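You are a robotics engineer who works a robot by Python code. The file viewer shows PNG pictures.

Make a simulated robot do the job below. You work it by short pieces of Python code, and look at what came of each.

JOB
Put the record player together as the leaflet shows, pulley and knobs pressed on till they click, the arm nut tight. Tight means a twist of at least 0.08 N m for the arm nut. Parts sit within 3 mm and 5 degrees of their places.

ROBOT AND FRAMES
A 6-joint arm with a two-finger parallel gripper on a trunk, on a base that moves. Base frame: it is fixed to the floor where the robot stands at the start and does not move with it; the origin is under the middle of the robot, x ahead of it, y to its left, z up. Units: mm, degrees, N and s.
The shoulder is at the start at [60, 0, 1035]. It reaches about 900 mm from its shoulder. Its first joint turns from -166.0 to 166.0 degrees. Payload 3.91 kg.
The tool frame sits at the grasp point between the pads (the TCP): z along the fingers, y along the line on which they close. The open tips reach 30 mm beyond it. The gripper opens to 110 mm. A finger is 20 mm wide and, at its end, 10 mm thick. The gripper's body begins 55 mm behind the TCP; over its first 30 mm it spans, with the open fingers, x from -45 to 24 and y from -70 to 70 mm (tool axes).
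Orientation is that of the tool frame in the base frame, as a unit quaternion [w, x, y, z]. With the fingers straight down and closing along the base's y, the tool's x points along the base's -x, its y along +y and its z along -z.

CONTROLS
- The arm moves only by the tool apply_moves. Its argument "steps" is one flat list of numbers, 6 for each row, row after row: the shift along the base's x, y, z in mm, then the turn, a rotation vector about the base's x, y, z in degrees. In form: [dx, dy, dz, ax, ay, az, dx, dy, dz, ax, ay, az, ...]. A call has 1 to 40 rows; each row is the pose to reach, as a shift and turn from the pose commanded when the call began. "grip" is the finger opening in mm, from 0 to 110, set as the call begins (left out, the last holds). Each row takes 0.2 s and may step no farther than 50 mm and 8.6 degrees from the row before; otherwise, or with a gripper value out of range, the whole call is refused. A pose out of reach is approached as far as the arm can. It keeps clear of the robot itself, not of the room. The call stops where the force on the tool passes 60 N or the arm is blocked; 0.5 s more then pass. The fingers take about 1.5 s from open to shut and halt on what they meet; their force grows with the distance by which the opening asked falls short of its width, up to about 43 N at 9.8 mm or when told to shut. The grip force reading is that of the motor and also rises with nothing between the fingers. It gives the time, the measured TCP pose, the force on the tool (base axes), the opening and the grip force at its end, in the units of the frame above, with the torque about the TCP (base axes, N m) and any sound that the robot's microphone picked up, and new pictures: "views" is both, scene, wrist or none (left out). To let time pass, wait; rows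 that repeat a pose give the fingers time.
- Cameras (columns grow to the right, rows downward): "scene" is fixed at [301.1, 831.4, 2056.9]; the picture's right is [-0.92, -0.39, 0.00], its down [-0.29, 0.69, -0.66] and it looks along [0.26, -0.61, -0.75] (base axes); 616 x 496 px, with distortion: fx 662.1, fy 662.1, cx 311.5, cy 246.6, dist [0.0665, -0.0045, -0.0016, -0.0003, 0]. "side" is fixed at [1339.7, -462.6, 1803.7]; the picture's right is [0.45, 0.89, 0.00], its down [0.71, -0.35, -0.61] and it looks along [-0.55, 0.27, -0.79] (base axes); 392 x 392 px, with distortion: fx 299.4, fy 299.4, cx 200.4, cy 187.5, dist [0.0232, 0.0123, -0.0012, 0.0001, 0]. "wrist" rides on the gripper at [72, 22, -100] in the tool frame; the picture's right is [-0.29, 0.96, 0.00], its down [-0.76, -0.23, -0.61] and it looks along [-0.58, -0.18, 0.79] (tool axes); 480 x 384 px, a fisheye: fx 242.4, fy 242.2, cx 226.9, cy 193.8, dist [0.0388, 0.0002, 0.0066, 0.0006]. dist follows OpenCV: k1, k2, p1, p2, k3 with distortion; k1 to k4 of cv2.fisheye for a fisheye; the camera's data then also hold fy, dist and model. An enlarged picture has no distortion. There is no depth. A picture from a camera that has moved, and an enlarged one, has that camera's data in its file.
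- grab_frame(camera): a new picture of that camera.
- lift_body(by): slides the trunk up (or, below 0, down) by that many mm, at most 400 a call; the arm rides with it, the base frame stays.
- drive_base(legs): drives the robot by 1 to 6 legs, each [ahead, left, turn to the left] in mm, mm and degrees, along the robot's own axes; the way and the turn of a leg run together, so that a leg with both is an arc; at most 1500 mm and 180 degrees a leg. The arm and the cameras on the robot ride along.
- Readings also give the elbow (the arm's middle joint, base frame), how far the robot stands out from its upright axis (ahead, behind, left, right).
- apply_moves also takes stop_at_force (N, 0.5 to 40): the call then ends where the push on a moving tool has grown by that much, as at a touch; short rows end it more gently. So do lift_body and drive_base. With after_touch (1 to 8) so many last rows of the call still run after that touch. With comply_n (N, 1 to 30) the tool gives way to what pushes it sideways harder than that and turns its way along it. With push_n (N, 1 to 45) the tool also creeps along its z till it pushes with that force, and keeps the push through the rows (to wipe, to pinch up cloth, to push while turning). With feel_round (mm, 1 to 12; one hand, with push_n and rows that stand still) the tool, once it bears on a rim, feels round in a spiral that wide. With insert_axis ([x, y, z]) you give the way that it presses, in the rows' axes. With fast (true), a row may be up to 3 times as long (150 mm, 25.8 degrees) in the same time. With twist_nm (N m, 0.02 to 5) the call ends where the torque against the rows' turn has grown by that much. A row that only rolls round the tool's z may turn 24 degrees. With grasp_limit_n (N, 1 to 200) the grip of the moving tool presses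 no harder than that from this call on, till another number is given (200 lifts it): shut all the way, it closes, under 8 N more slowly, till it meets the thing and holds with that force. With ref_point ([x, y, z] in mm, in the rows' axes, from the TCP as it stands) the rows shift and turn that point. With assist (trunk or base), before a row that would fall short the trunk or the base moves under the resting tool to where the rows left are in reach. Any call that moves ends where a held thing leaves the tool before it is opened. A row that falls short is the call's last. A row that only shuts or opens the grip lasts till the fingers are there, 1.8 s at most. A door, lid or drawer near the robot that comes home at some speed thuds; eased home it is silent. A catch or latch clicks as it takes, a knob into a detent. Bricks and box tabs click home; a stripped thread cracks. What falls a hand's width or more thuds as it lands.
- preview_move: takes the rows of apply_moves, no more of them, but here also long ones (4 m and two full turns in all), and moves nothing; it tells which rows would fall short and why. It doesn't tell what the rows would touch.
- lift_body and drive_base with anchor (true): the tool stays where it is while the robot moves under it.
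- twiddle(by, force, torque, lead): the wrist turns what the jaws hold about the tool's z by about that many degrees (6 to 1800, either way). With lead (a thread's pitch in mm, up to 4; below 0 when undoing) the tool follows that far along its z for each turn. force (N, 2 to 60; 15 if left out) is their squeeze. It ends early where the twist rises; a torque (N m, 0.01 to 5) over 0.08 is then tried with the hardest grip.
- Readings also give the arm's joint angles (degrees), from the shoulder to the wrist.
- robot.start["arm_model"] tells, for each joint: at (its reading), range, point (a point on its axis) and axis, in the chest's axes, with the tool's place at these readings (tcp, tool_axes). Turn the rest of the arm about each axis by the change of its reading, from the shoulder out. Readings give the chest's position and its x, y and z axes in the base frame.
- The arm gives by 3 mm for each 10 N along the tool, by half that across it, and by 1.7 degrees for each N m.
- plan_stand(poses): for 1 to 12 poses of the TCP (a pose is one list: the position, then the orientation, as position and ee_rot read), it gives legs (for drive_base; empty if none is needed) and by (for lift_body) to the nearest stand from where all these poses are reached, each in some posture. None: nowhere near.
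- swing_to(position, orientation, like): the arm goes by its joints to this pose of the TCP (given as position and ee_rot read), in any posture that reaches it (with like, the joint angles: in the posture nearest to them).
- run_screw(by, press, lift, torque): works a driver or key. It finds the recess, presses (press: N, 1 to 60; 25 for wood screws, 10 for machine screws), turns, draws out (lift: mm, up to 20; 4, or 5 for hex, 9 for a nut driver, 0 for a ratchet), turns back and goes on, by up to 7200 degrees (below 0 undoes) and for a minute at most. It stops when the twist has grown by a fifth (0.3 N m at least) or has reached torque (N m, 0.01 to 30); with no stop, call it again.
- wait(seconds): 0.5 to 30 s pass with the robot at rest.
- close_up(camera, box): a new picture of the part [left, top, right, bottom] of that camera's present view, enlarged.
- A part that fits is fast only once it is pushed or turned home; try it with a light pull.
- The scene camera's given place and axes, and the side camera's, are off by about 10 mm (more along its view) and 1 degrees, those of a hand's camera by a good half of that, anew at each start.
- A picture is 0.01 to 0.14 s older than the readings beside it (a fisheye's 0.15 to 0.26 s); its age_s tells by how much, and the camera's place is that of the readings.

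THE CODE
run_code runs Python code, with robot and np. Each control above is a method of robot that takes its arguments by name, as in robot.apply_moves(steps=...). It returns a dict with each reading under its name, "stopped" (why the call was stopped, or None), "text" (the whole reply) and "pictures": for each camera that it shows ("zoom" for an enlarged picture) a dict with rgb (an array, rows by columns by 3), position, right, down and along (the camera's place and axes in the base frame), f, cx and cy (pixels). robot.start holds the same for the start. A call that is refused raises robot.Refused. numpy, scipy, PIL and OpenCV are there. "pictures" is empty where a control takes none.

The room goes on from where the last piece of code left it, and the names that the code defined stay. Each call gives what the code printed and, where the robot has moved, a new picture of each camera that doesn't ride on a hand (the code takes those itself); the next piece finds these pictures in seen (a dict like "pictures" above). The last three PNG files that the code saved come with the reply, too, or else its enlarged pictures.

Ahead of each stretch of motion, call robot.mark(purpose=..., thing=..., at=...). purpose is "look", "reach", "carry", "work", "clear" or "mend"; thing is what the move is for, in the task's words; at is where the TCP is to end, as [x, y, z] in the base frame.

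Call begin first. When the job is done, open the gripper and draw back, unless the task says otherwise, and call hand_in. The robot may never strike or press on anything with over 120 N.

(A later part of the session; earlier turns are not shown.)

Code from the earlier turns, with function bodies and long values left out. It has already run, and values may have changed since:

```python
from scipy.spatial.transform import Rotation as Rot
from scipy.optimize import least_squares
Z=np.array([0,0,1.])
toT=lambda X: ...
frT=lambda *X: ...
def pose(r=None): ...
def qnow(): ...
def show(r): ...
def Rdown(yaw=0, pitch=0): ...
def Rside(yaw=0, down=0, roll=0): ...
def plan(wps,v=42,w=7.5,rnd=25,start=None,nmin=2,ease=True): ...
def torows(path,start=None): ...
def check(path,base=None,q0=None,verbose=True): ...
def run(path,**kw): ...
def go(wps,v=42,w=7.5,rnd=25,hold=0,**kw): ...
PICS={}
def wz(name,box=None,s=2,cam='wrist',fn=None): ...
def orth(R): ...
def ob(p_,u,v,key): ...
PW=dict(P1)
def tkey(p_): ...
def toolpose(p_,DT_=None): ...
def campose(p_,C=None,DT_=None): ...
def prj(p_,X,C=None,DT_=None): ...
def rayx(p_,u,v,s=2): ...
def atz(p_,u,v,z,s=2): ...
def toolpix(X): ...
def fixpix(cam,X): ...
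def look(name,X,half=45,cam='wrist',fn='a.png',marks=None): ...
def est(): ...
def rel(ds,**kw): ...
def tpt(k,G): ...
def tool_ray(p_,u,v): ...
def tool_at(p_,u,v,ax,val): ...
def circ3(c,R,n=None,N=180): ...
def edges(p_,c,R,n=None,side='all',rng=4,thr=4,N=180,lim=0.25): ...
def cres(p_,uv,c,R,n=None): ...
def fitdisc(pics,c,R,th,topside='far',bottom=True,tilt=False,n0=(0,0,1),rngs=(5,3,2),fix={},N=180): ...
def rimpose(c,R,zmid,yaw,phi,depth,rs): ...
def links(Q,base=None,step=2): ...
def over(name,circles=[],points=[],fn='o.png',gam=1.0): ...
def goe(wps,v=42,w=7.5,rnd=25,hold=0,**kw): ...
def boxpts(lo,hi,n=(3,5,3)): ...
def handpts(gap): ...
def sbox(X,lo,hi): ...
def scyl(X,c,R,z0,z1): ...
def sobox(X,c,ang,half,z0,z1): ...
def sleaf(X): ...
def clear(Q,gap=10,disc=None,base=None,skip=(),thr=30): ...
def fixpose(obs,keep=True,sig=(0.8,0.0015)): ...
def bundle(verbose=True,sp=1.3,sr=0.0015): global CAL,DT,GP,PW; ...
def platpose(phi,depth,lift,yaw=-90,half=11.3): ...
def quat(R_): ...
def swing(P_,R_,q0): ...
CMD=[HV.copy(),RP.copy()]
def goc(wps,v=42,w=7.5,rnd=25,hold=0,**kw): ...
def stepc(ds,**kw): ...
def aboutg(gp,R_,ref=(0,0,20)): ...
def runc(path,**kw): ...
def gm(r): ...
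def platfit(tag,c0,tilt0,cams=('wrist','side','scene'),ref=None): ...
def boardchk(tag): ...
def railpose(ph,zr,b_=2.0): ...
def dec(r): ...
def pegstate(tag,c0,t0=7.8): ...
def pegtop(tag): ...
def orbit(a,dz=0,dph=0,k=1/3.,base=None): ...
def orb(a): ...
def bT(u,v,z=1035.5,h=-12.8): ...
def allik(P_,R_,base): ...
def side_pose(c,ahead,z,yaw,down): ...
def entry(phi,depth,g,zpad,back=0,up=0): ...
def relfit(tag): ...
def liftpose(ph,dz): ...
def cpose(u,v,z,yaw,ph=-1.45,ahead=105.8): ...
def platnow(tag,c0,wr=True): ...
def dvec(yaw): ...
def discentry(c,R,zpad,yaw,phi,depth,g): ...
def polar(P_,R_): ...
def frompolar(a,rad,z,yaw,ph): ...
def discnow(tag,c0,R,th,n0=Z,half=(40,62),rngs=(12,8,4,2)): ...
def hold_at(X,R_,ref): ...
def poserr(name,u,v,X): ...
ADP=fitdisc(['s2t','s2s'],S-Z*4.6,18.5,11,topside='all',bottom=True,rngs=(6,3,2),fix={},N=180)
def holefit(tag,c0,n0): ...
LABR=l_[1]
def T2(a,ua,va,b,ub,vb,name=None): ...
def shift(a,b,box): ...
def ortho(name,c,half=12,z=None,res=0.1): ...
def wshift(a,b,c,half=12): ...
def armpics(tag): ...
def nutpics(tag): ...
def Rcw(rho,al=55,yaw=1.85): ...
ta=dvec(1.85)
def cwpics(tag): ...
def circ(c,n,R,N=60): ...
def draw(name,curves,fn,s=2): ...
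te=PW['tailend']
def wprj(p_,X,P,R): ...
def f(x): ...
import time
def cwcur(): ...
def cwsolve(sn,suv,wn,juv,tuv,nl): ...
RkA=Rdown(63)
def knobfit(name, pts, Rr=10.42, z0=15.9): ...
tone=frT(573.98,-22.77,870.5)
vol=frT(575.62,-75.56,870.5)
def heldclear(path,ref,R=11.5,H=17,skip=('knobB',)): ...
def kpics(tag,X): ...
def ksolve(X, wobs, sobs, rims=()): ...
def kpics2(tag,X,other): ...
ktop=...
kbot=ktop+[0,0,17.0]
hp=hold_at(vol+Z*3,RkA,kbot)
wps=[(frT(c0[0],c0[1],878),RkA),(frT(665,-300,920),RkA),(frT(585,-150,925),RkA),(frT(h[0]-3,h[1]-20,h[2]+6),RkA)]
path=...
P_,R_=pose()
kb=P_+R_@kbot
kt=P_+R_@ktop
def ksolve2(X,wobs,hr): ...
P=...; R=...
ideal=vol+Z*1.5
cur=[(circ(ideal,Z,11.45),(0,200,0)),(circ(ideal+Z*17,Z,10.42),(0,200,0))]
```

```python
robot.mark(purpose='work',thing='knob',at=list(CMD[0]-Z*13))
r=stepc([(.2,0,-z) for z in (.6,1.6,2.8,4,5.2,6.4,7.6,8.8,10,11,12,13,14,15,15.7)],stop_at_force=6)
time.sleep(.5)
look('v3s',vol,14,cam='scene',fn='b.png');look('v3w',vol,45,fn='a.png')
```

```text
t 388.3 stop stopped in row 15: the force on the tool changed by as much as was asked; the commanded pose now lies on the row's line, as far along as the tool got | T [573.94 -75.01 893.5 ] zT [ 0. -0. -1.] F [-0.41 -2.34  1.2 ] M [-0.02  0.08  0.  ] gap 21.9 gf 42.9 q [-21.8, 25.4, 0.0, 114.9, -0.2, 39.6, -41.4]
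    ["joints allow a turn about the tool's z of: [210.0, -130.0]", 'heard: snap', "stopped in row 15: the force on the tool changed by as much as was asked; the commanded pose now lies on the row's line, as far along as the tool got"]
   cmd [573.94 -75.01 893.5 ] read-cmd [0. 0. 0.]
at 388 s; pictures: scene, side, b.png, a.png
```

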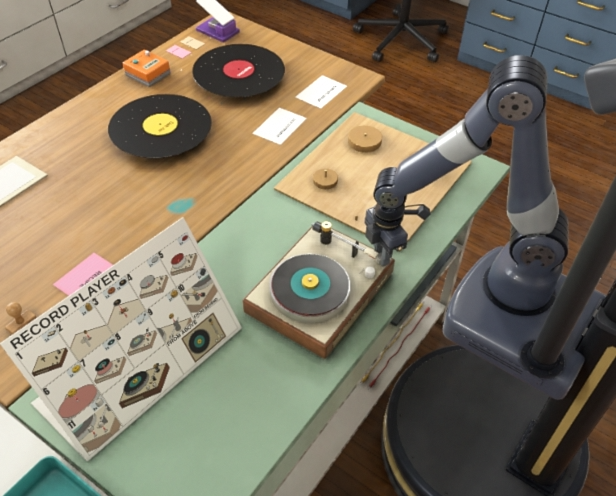

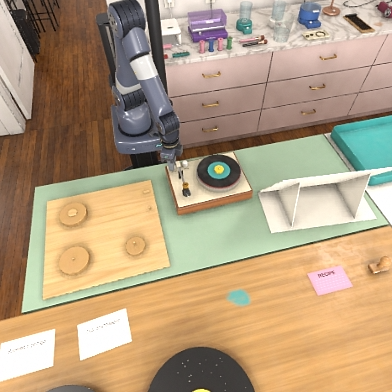

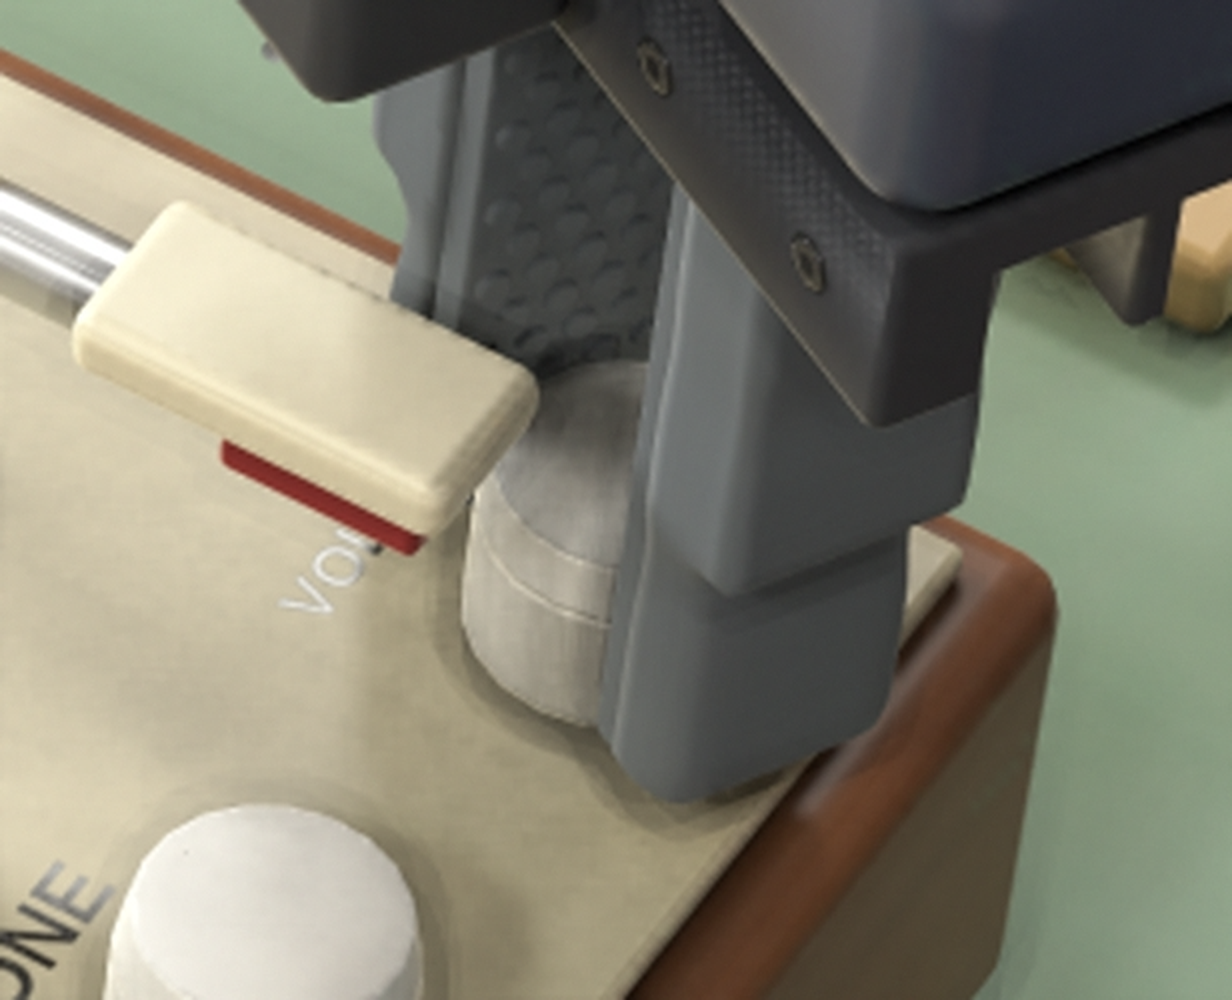

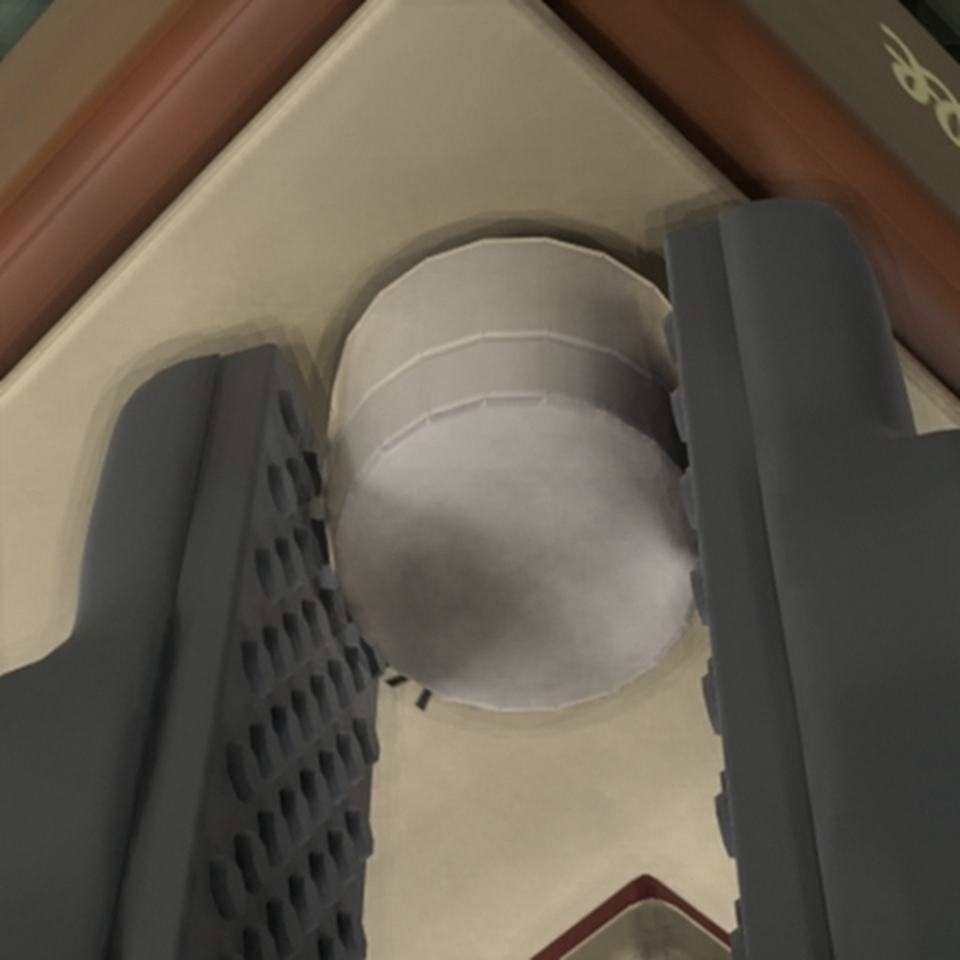

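```python
robot.mark(purpose='work',thing='knob',at=list(CMD[0]+Z*1.9))
r=stepc([(0,-.2,1.0),(0,-.4,1.9),(0,-.4,1.9),(0,-.4,1.9)])
look('v4s',vol,14,cam='scene',fn='b.png')
```

```text
t 389.2 stop None | T [573.87 -75.13 893.5 ] zT [ 0. -0. -1.] F [ 1.1   0.14 -5.6 ] M [-0.06 -0.   -0.02] gap 21.9 gf 42.5 q [-21.7, 25.3, 0.0, 115.1, -0.2, 39.5, -41.4]
    ['mean force: [1.02, -0.71, -5.29]', "joints allow a turn about the tool's z of: [210.0, -130.0]"]
   cmd [573.94 -75.41 895.4 ] read-cmd [-0.08  0.28 -1.9 ]
at 389 s; pictures: scene, side, b.png
```

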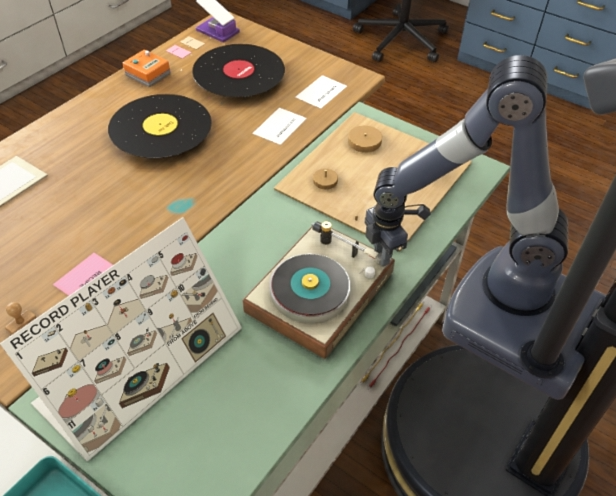

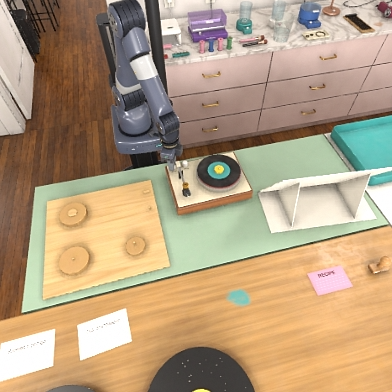

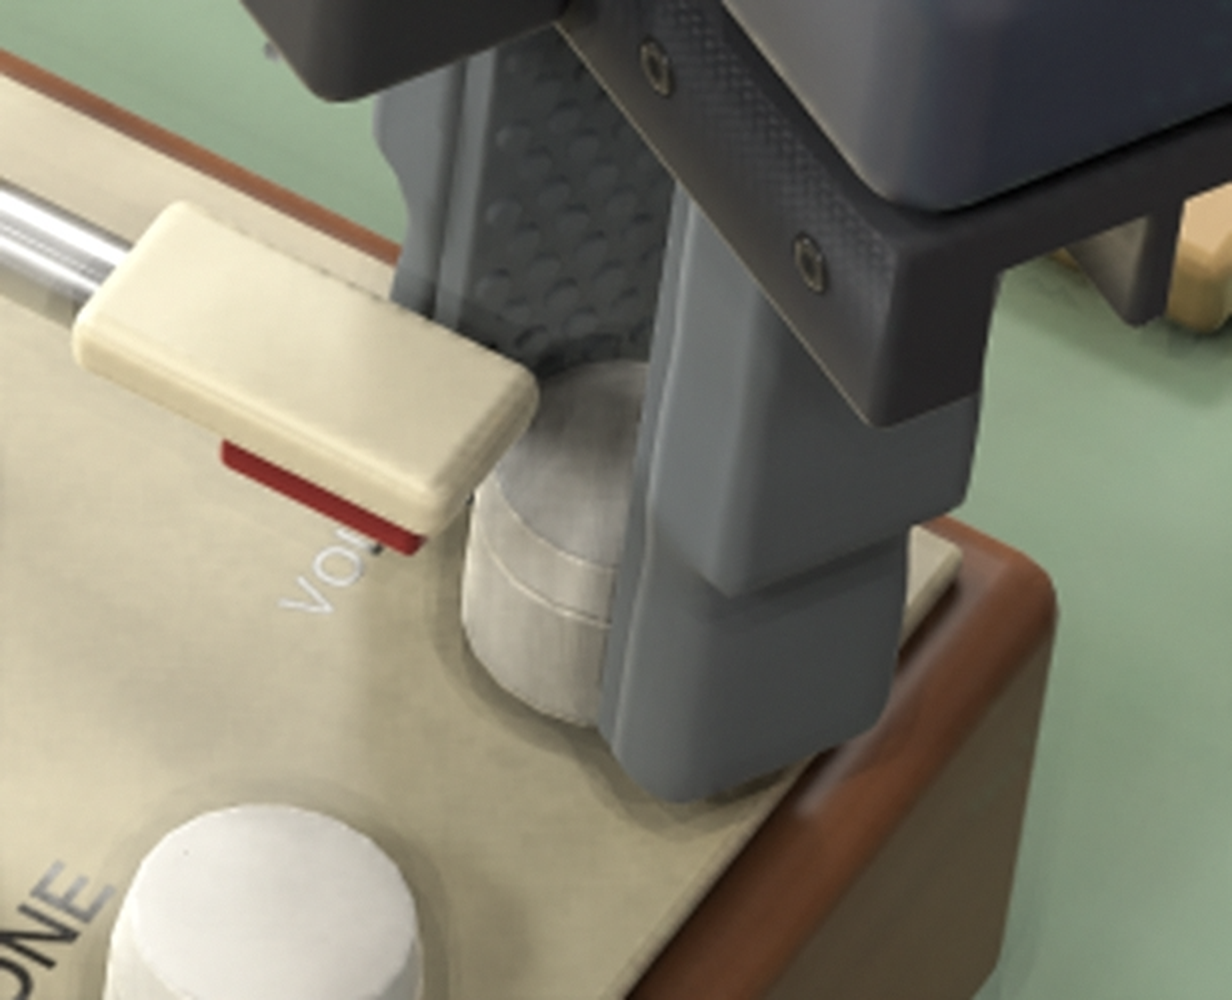

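```python
c0=toT(CMD[0])
wps=[(frT(c0[0]-.5,c0[1]-1.5,945),RkA),(frT(590,-130,990),RkA),(frT(610,-215,1030),RkA)]
path=plan(wps,v=40,rnd=16,start=tuple(CMD));Q,e=check(path);clear(Q,gap=40,thr=25,skip=('shafts',))
robot.mark(purpose='clear',thing='knob',at=list(wps[-1][0]))
r=stepc([(0,0,0)],grip=40)
r=runc(path)
time.sleep(.8)
look('f1',frT(660,45,880),85,cam='scene',fn='a.png');look('f2',frT(660,45,880),52,cam='side',fn='b.png')
wz('f3',fn='c.png')
```

```text
rows 7 ik err 0.0 qmin [-22.  11. 103.  -0.  42. -67.] qmax [  4.  23. 115.   0.  66. -42.] end [  4.  11. 103.   0.  66. -67.] maxstep 7.0
clearances {('fing', 'plinth'): (20.4, 0), ('fing', 'rest'): (22.1, 0), ('fing', 'tonearm'): (11.9, 0)}
t 390.6 stop None | T [575.3  -76.55 892.7 ] zT [ 0. -0. -1.] F [0.39 1.01 0.  ] M [ 0.02  0.   -0.02] gap 39.5 gf 0.1 q [-21.8, 25.4, 0.0, 115.1, -0.2, 39.4, -41.4]
    ['mean force: [0.51, -0.01, -0.49]', "joints allow a turn about the tool's z of: [210.0, -130.0]"]
   cmd [573.94 -75.41 895.4 ] read-cmd [ 1.36 -1.15 -2.7 ]
t 393.1 stop None | T [ 611.14 -214.79 1030.  ] zT [ 0.  0. -1.] F [-1.44 -0.42 -1.1 ] M [-0.03  0.03 -0.01] gap 39.5 gf 0.0 q [3.6, 10.8, 0.0, 102.8, 0.2, 66.2, -67.0]
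    ["joints allow a turn about the tool's z of: [240.0, -100.0]"]
   cmd [ 610. -215. 1030.] read-cmd [1.14 0.21 0.  ]
at 393 s; pictures: scene, side, a.png, b.png, c.png
```

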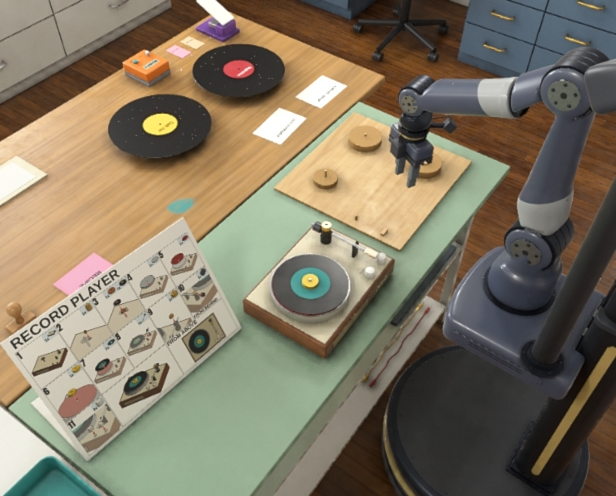

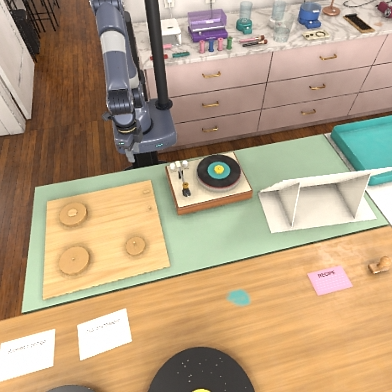

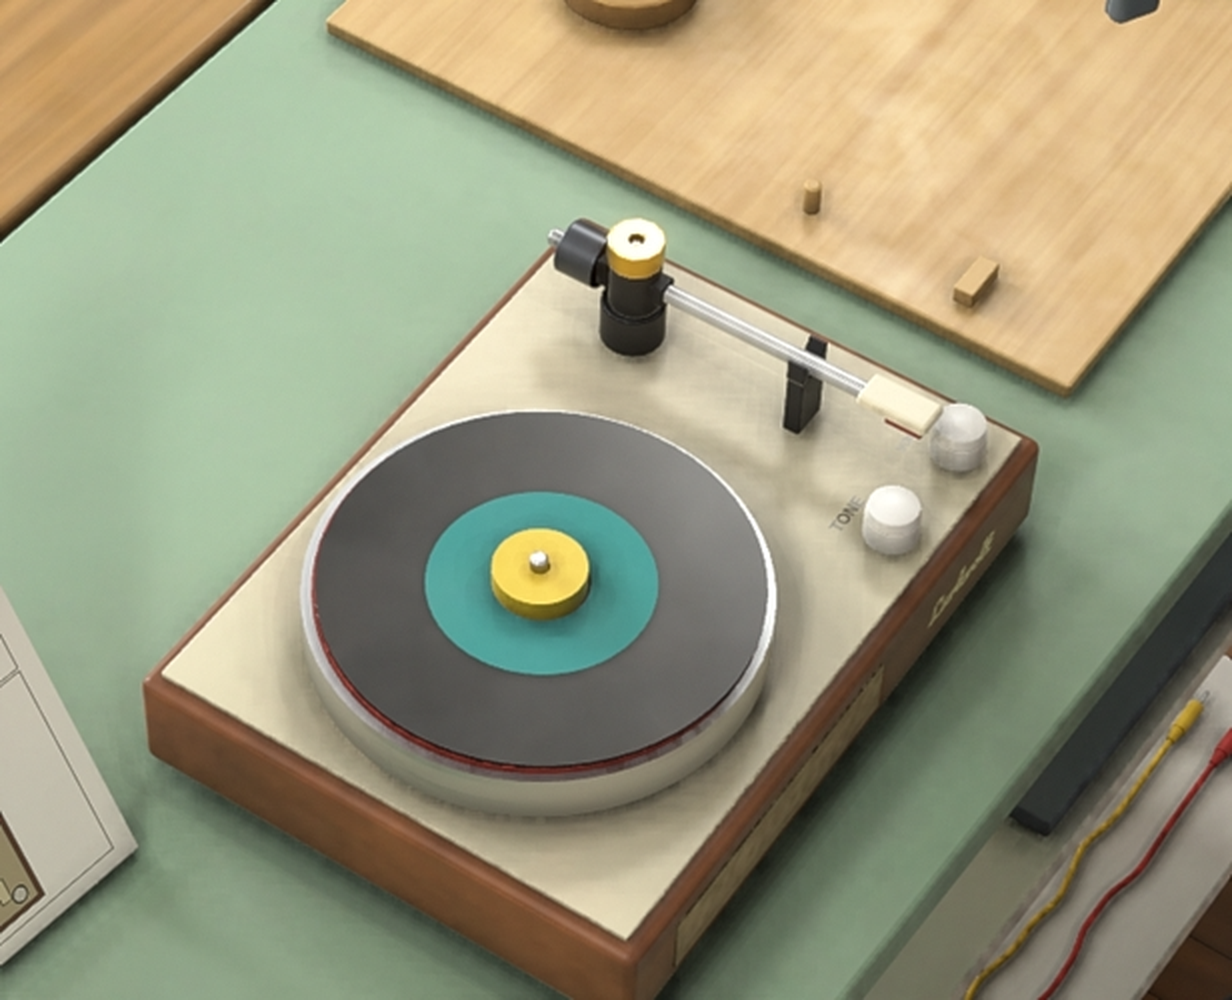

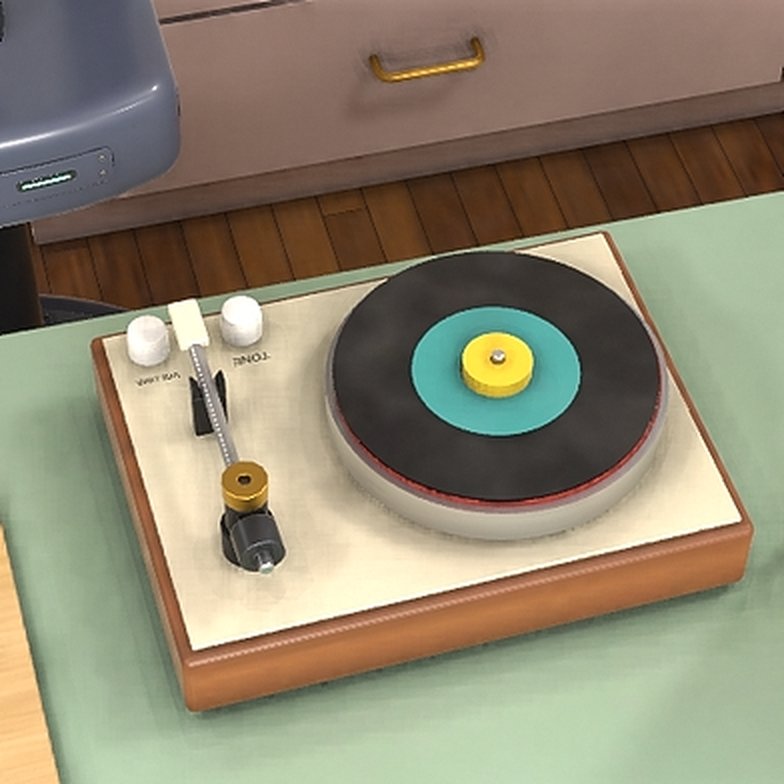

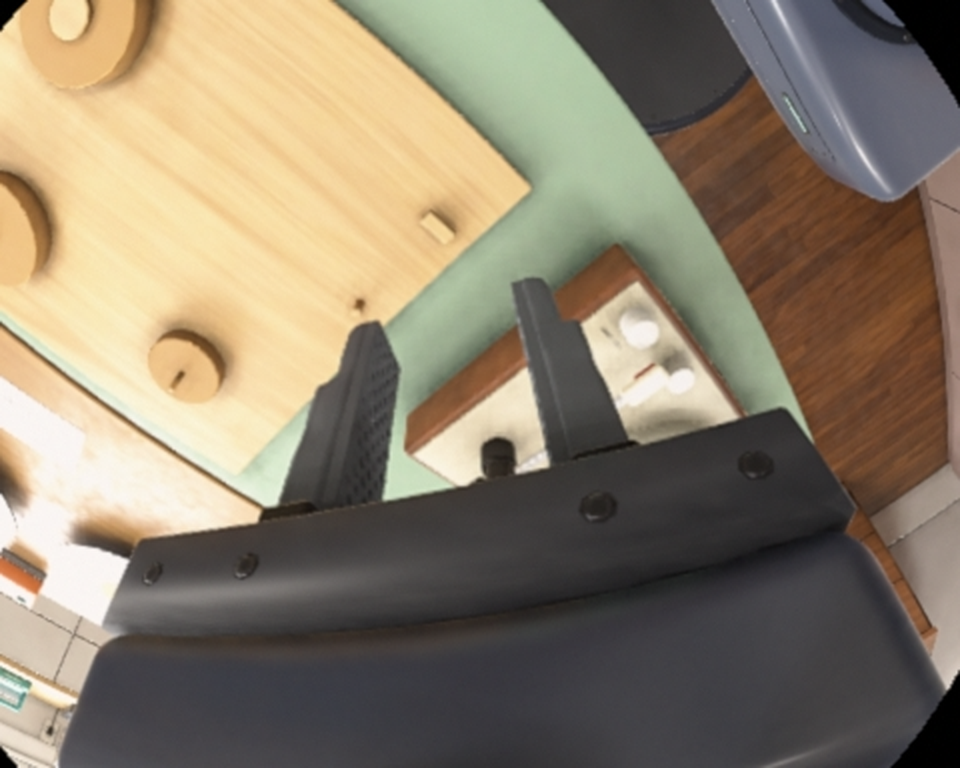

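```python
look('e1',frT(575,-49,870),20,cam='scene',fn='d.png');look('e2',frT(575,-49,870),14,cam='side',fn='d.png')
for n,X in (('tone',tone),('vol',vol)):
    print(n,toT(X),end=' ');fitdisc(['e1','e2'],X+Z*6,10.42,17,topside='far',bottom=False,rngs=(5,3,2))
look('e3',te-ta*22,14,cam='scene',fn='d.png');look('e4',te-ta*22,11,cam='side',fn='d.png')
cur=[(circ(te-ta*27.6-Z*.4,ta,11.7),(0,0,255)),(circ(te-ta*(27.6-18.7)-Z*.4,ta,11.7),(0,0,255)),(circ(PW['nuttop'],Z,11.6),(255,0,0))]
draw('e3',cur,'a.png')
look('e5',frT(660,99.3,887),55,cam='scene',fn='d.png');look('e6',frT(660,99.3,887),32,cam='side',fn='d.png')
print('label',end=' ');fitdisc(['e5','e6'],frT(660,99.3,887),LABR,1.6,topside='all',bottom=False,tilt=True,rngs=(8,4,2))
print('adapter',end=' ');fitdisc(['e5','e6'],ADP[0],18.8,10,topside='far',bottom=False,rngs=(5,3,2))
print('spindle',toT(PW['spindle']))
s0=robot.start['pictures']['scene']['rgb'];s1_=robot.grab_frame(camera='scene')['pictures']['scene']['rgb']
from PIL import Image
Image.fromarray(np.hstack([s0,s1_])).save('b.png')
wz('lf',[0,215,250,465],cam='scene',fn='c.png')
```

```text
tone [573.98 -22.77 870.5 ] disc c [573.81 -22.52 876.68] R 10.40 th 17.00 n [0.0, -0.0, 1.0] npts [88, 87] med 0.04
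vol [575.62 -75.56 870.5 ] disc c [575.51 -75.46 876.68] R 10.38 th 17.00 n [0.0, -0.0, 1.0] npts [84, 88] med 0.05
label disc c [658.75  98.75 887.26] R 44.95 th 1.60 n [0.002, -0.0, 1.0] npts [180, 180] med 0.06
adapter disc c [659.43  99.08 896.45] R 18.62 th 10.00 n [0.0, -0.0, 1.0] npts [88, 89] med 0.06
spindle [659.49  99.72 901.56]
at 393 s; pictures: d.png, b.png, c.png
```

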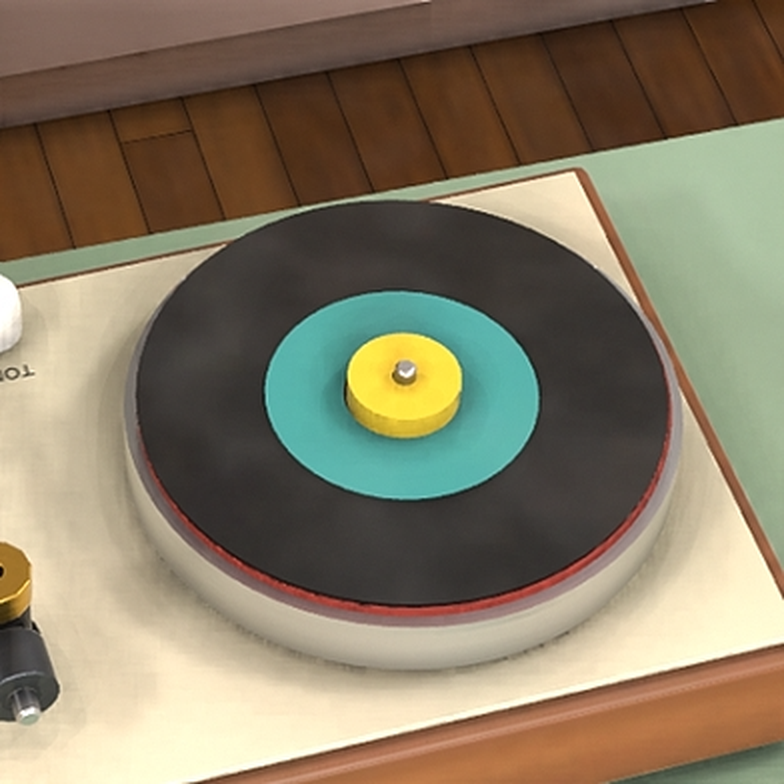

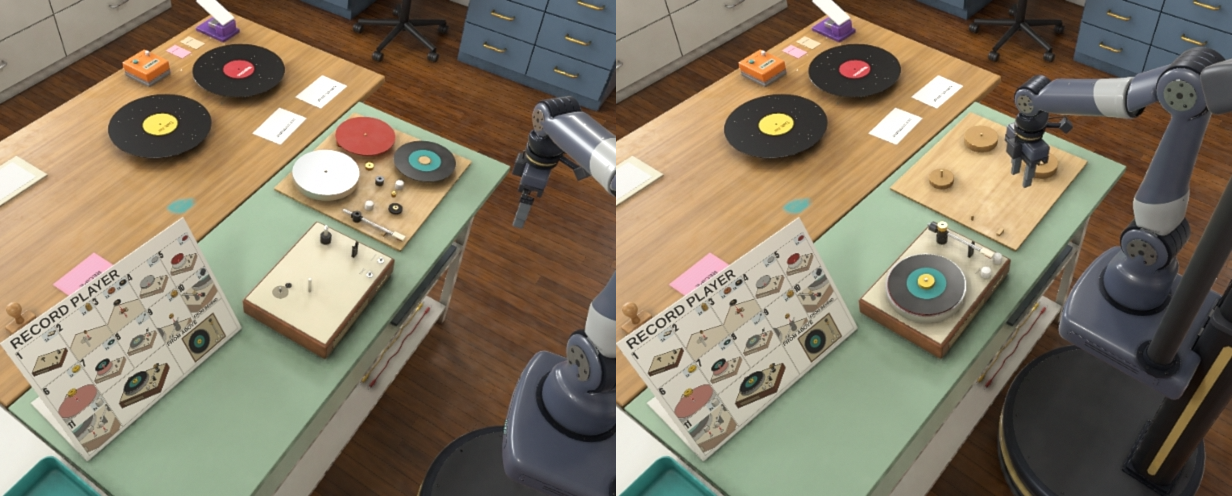

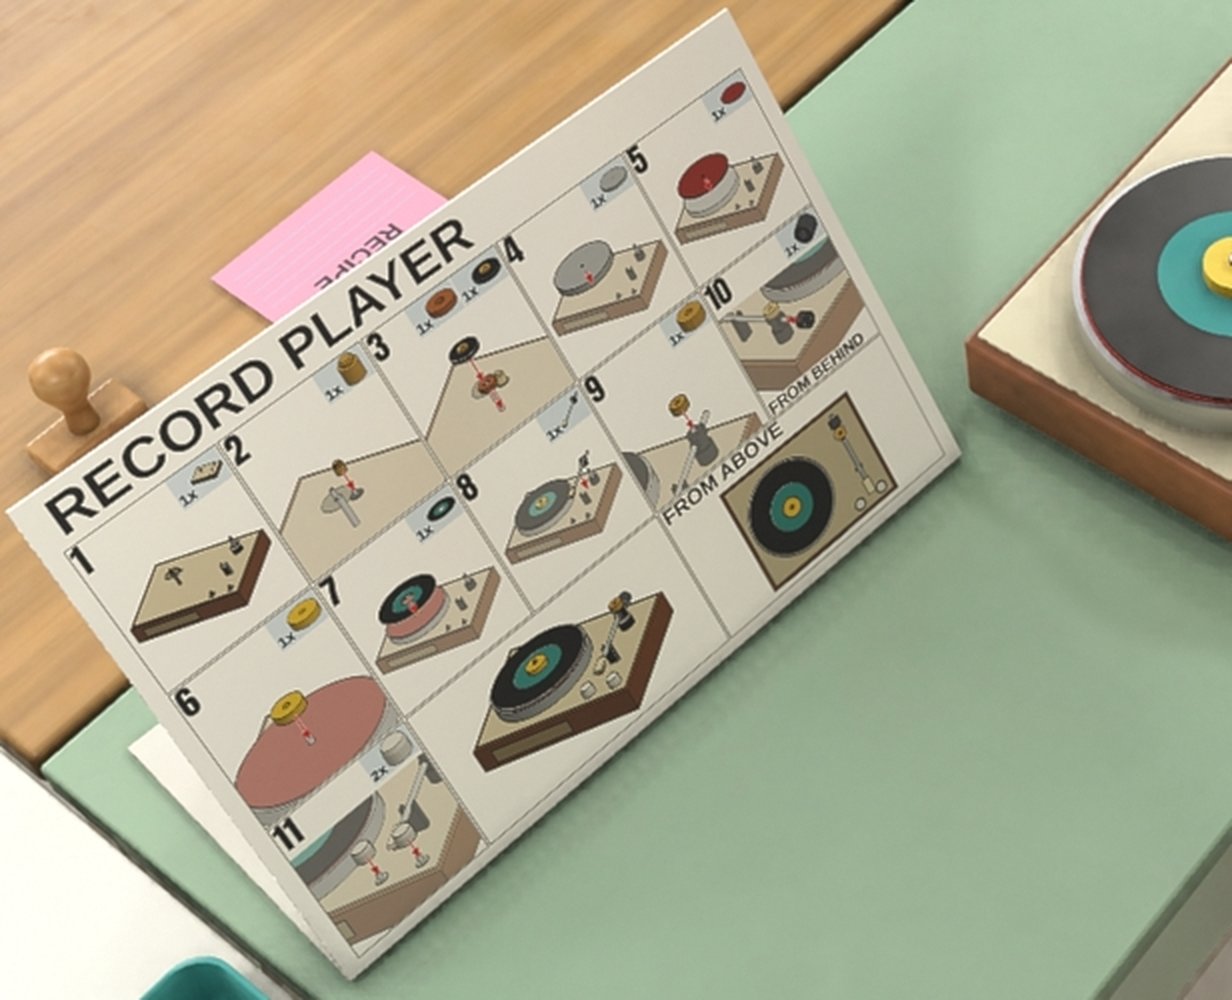

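```python
draw('e3',cur,'g1.png');draw('e4',cur,'g2.png')
```

```text
at 393 s; pictures: g1.png, g2.png
```

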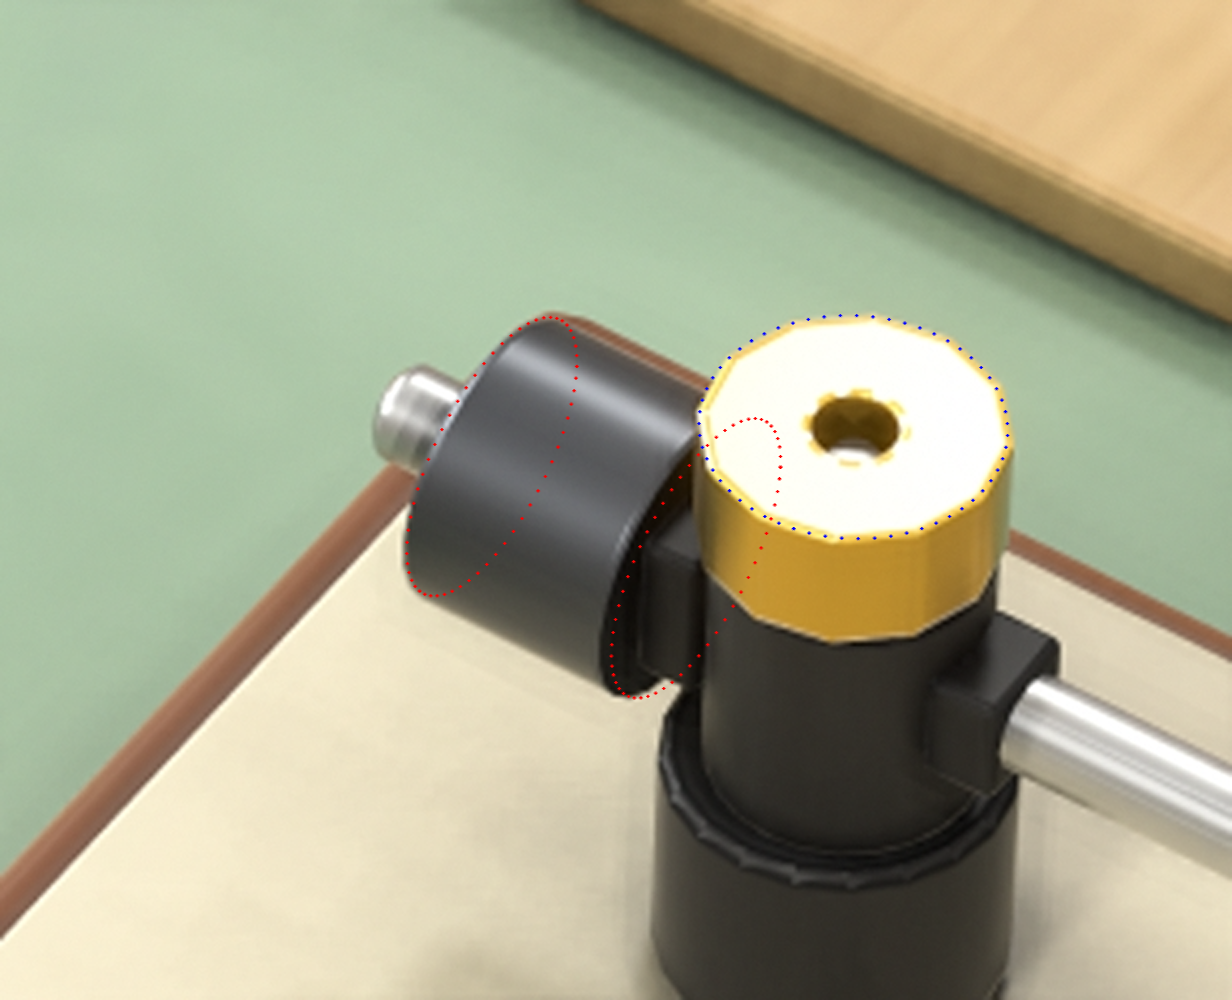

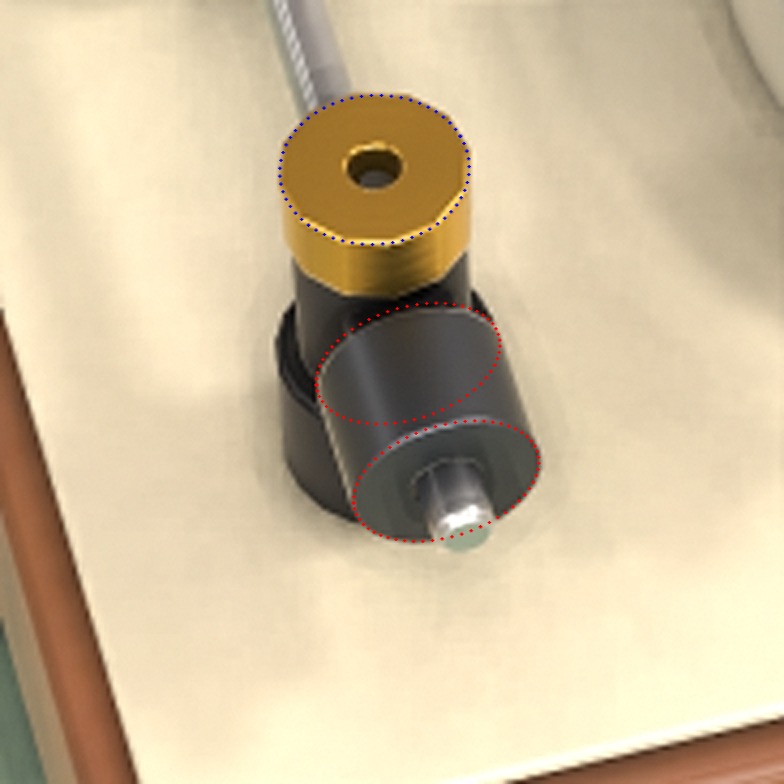

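Request:
hand_in()

```text
Handed in.
```

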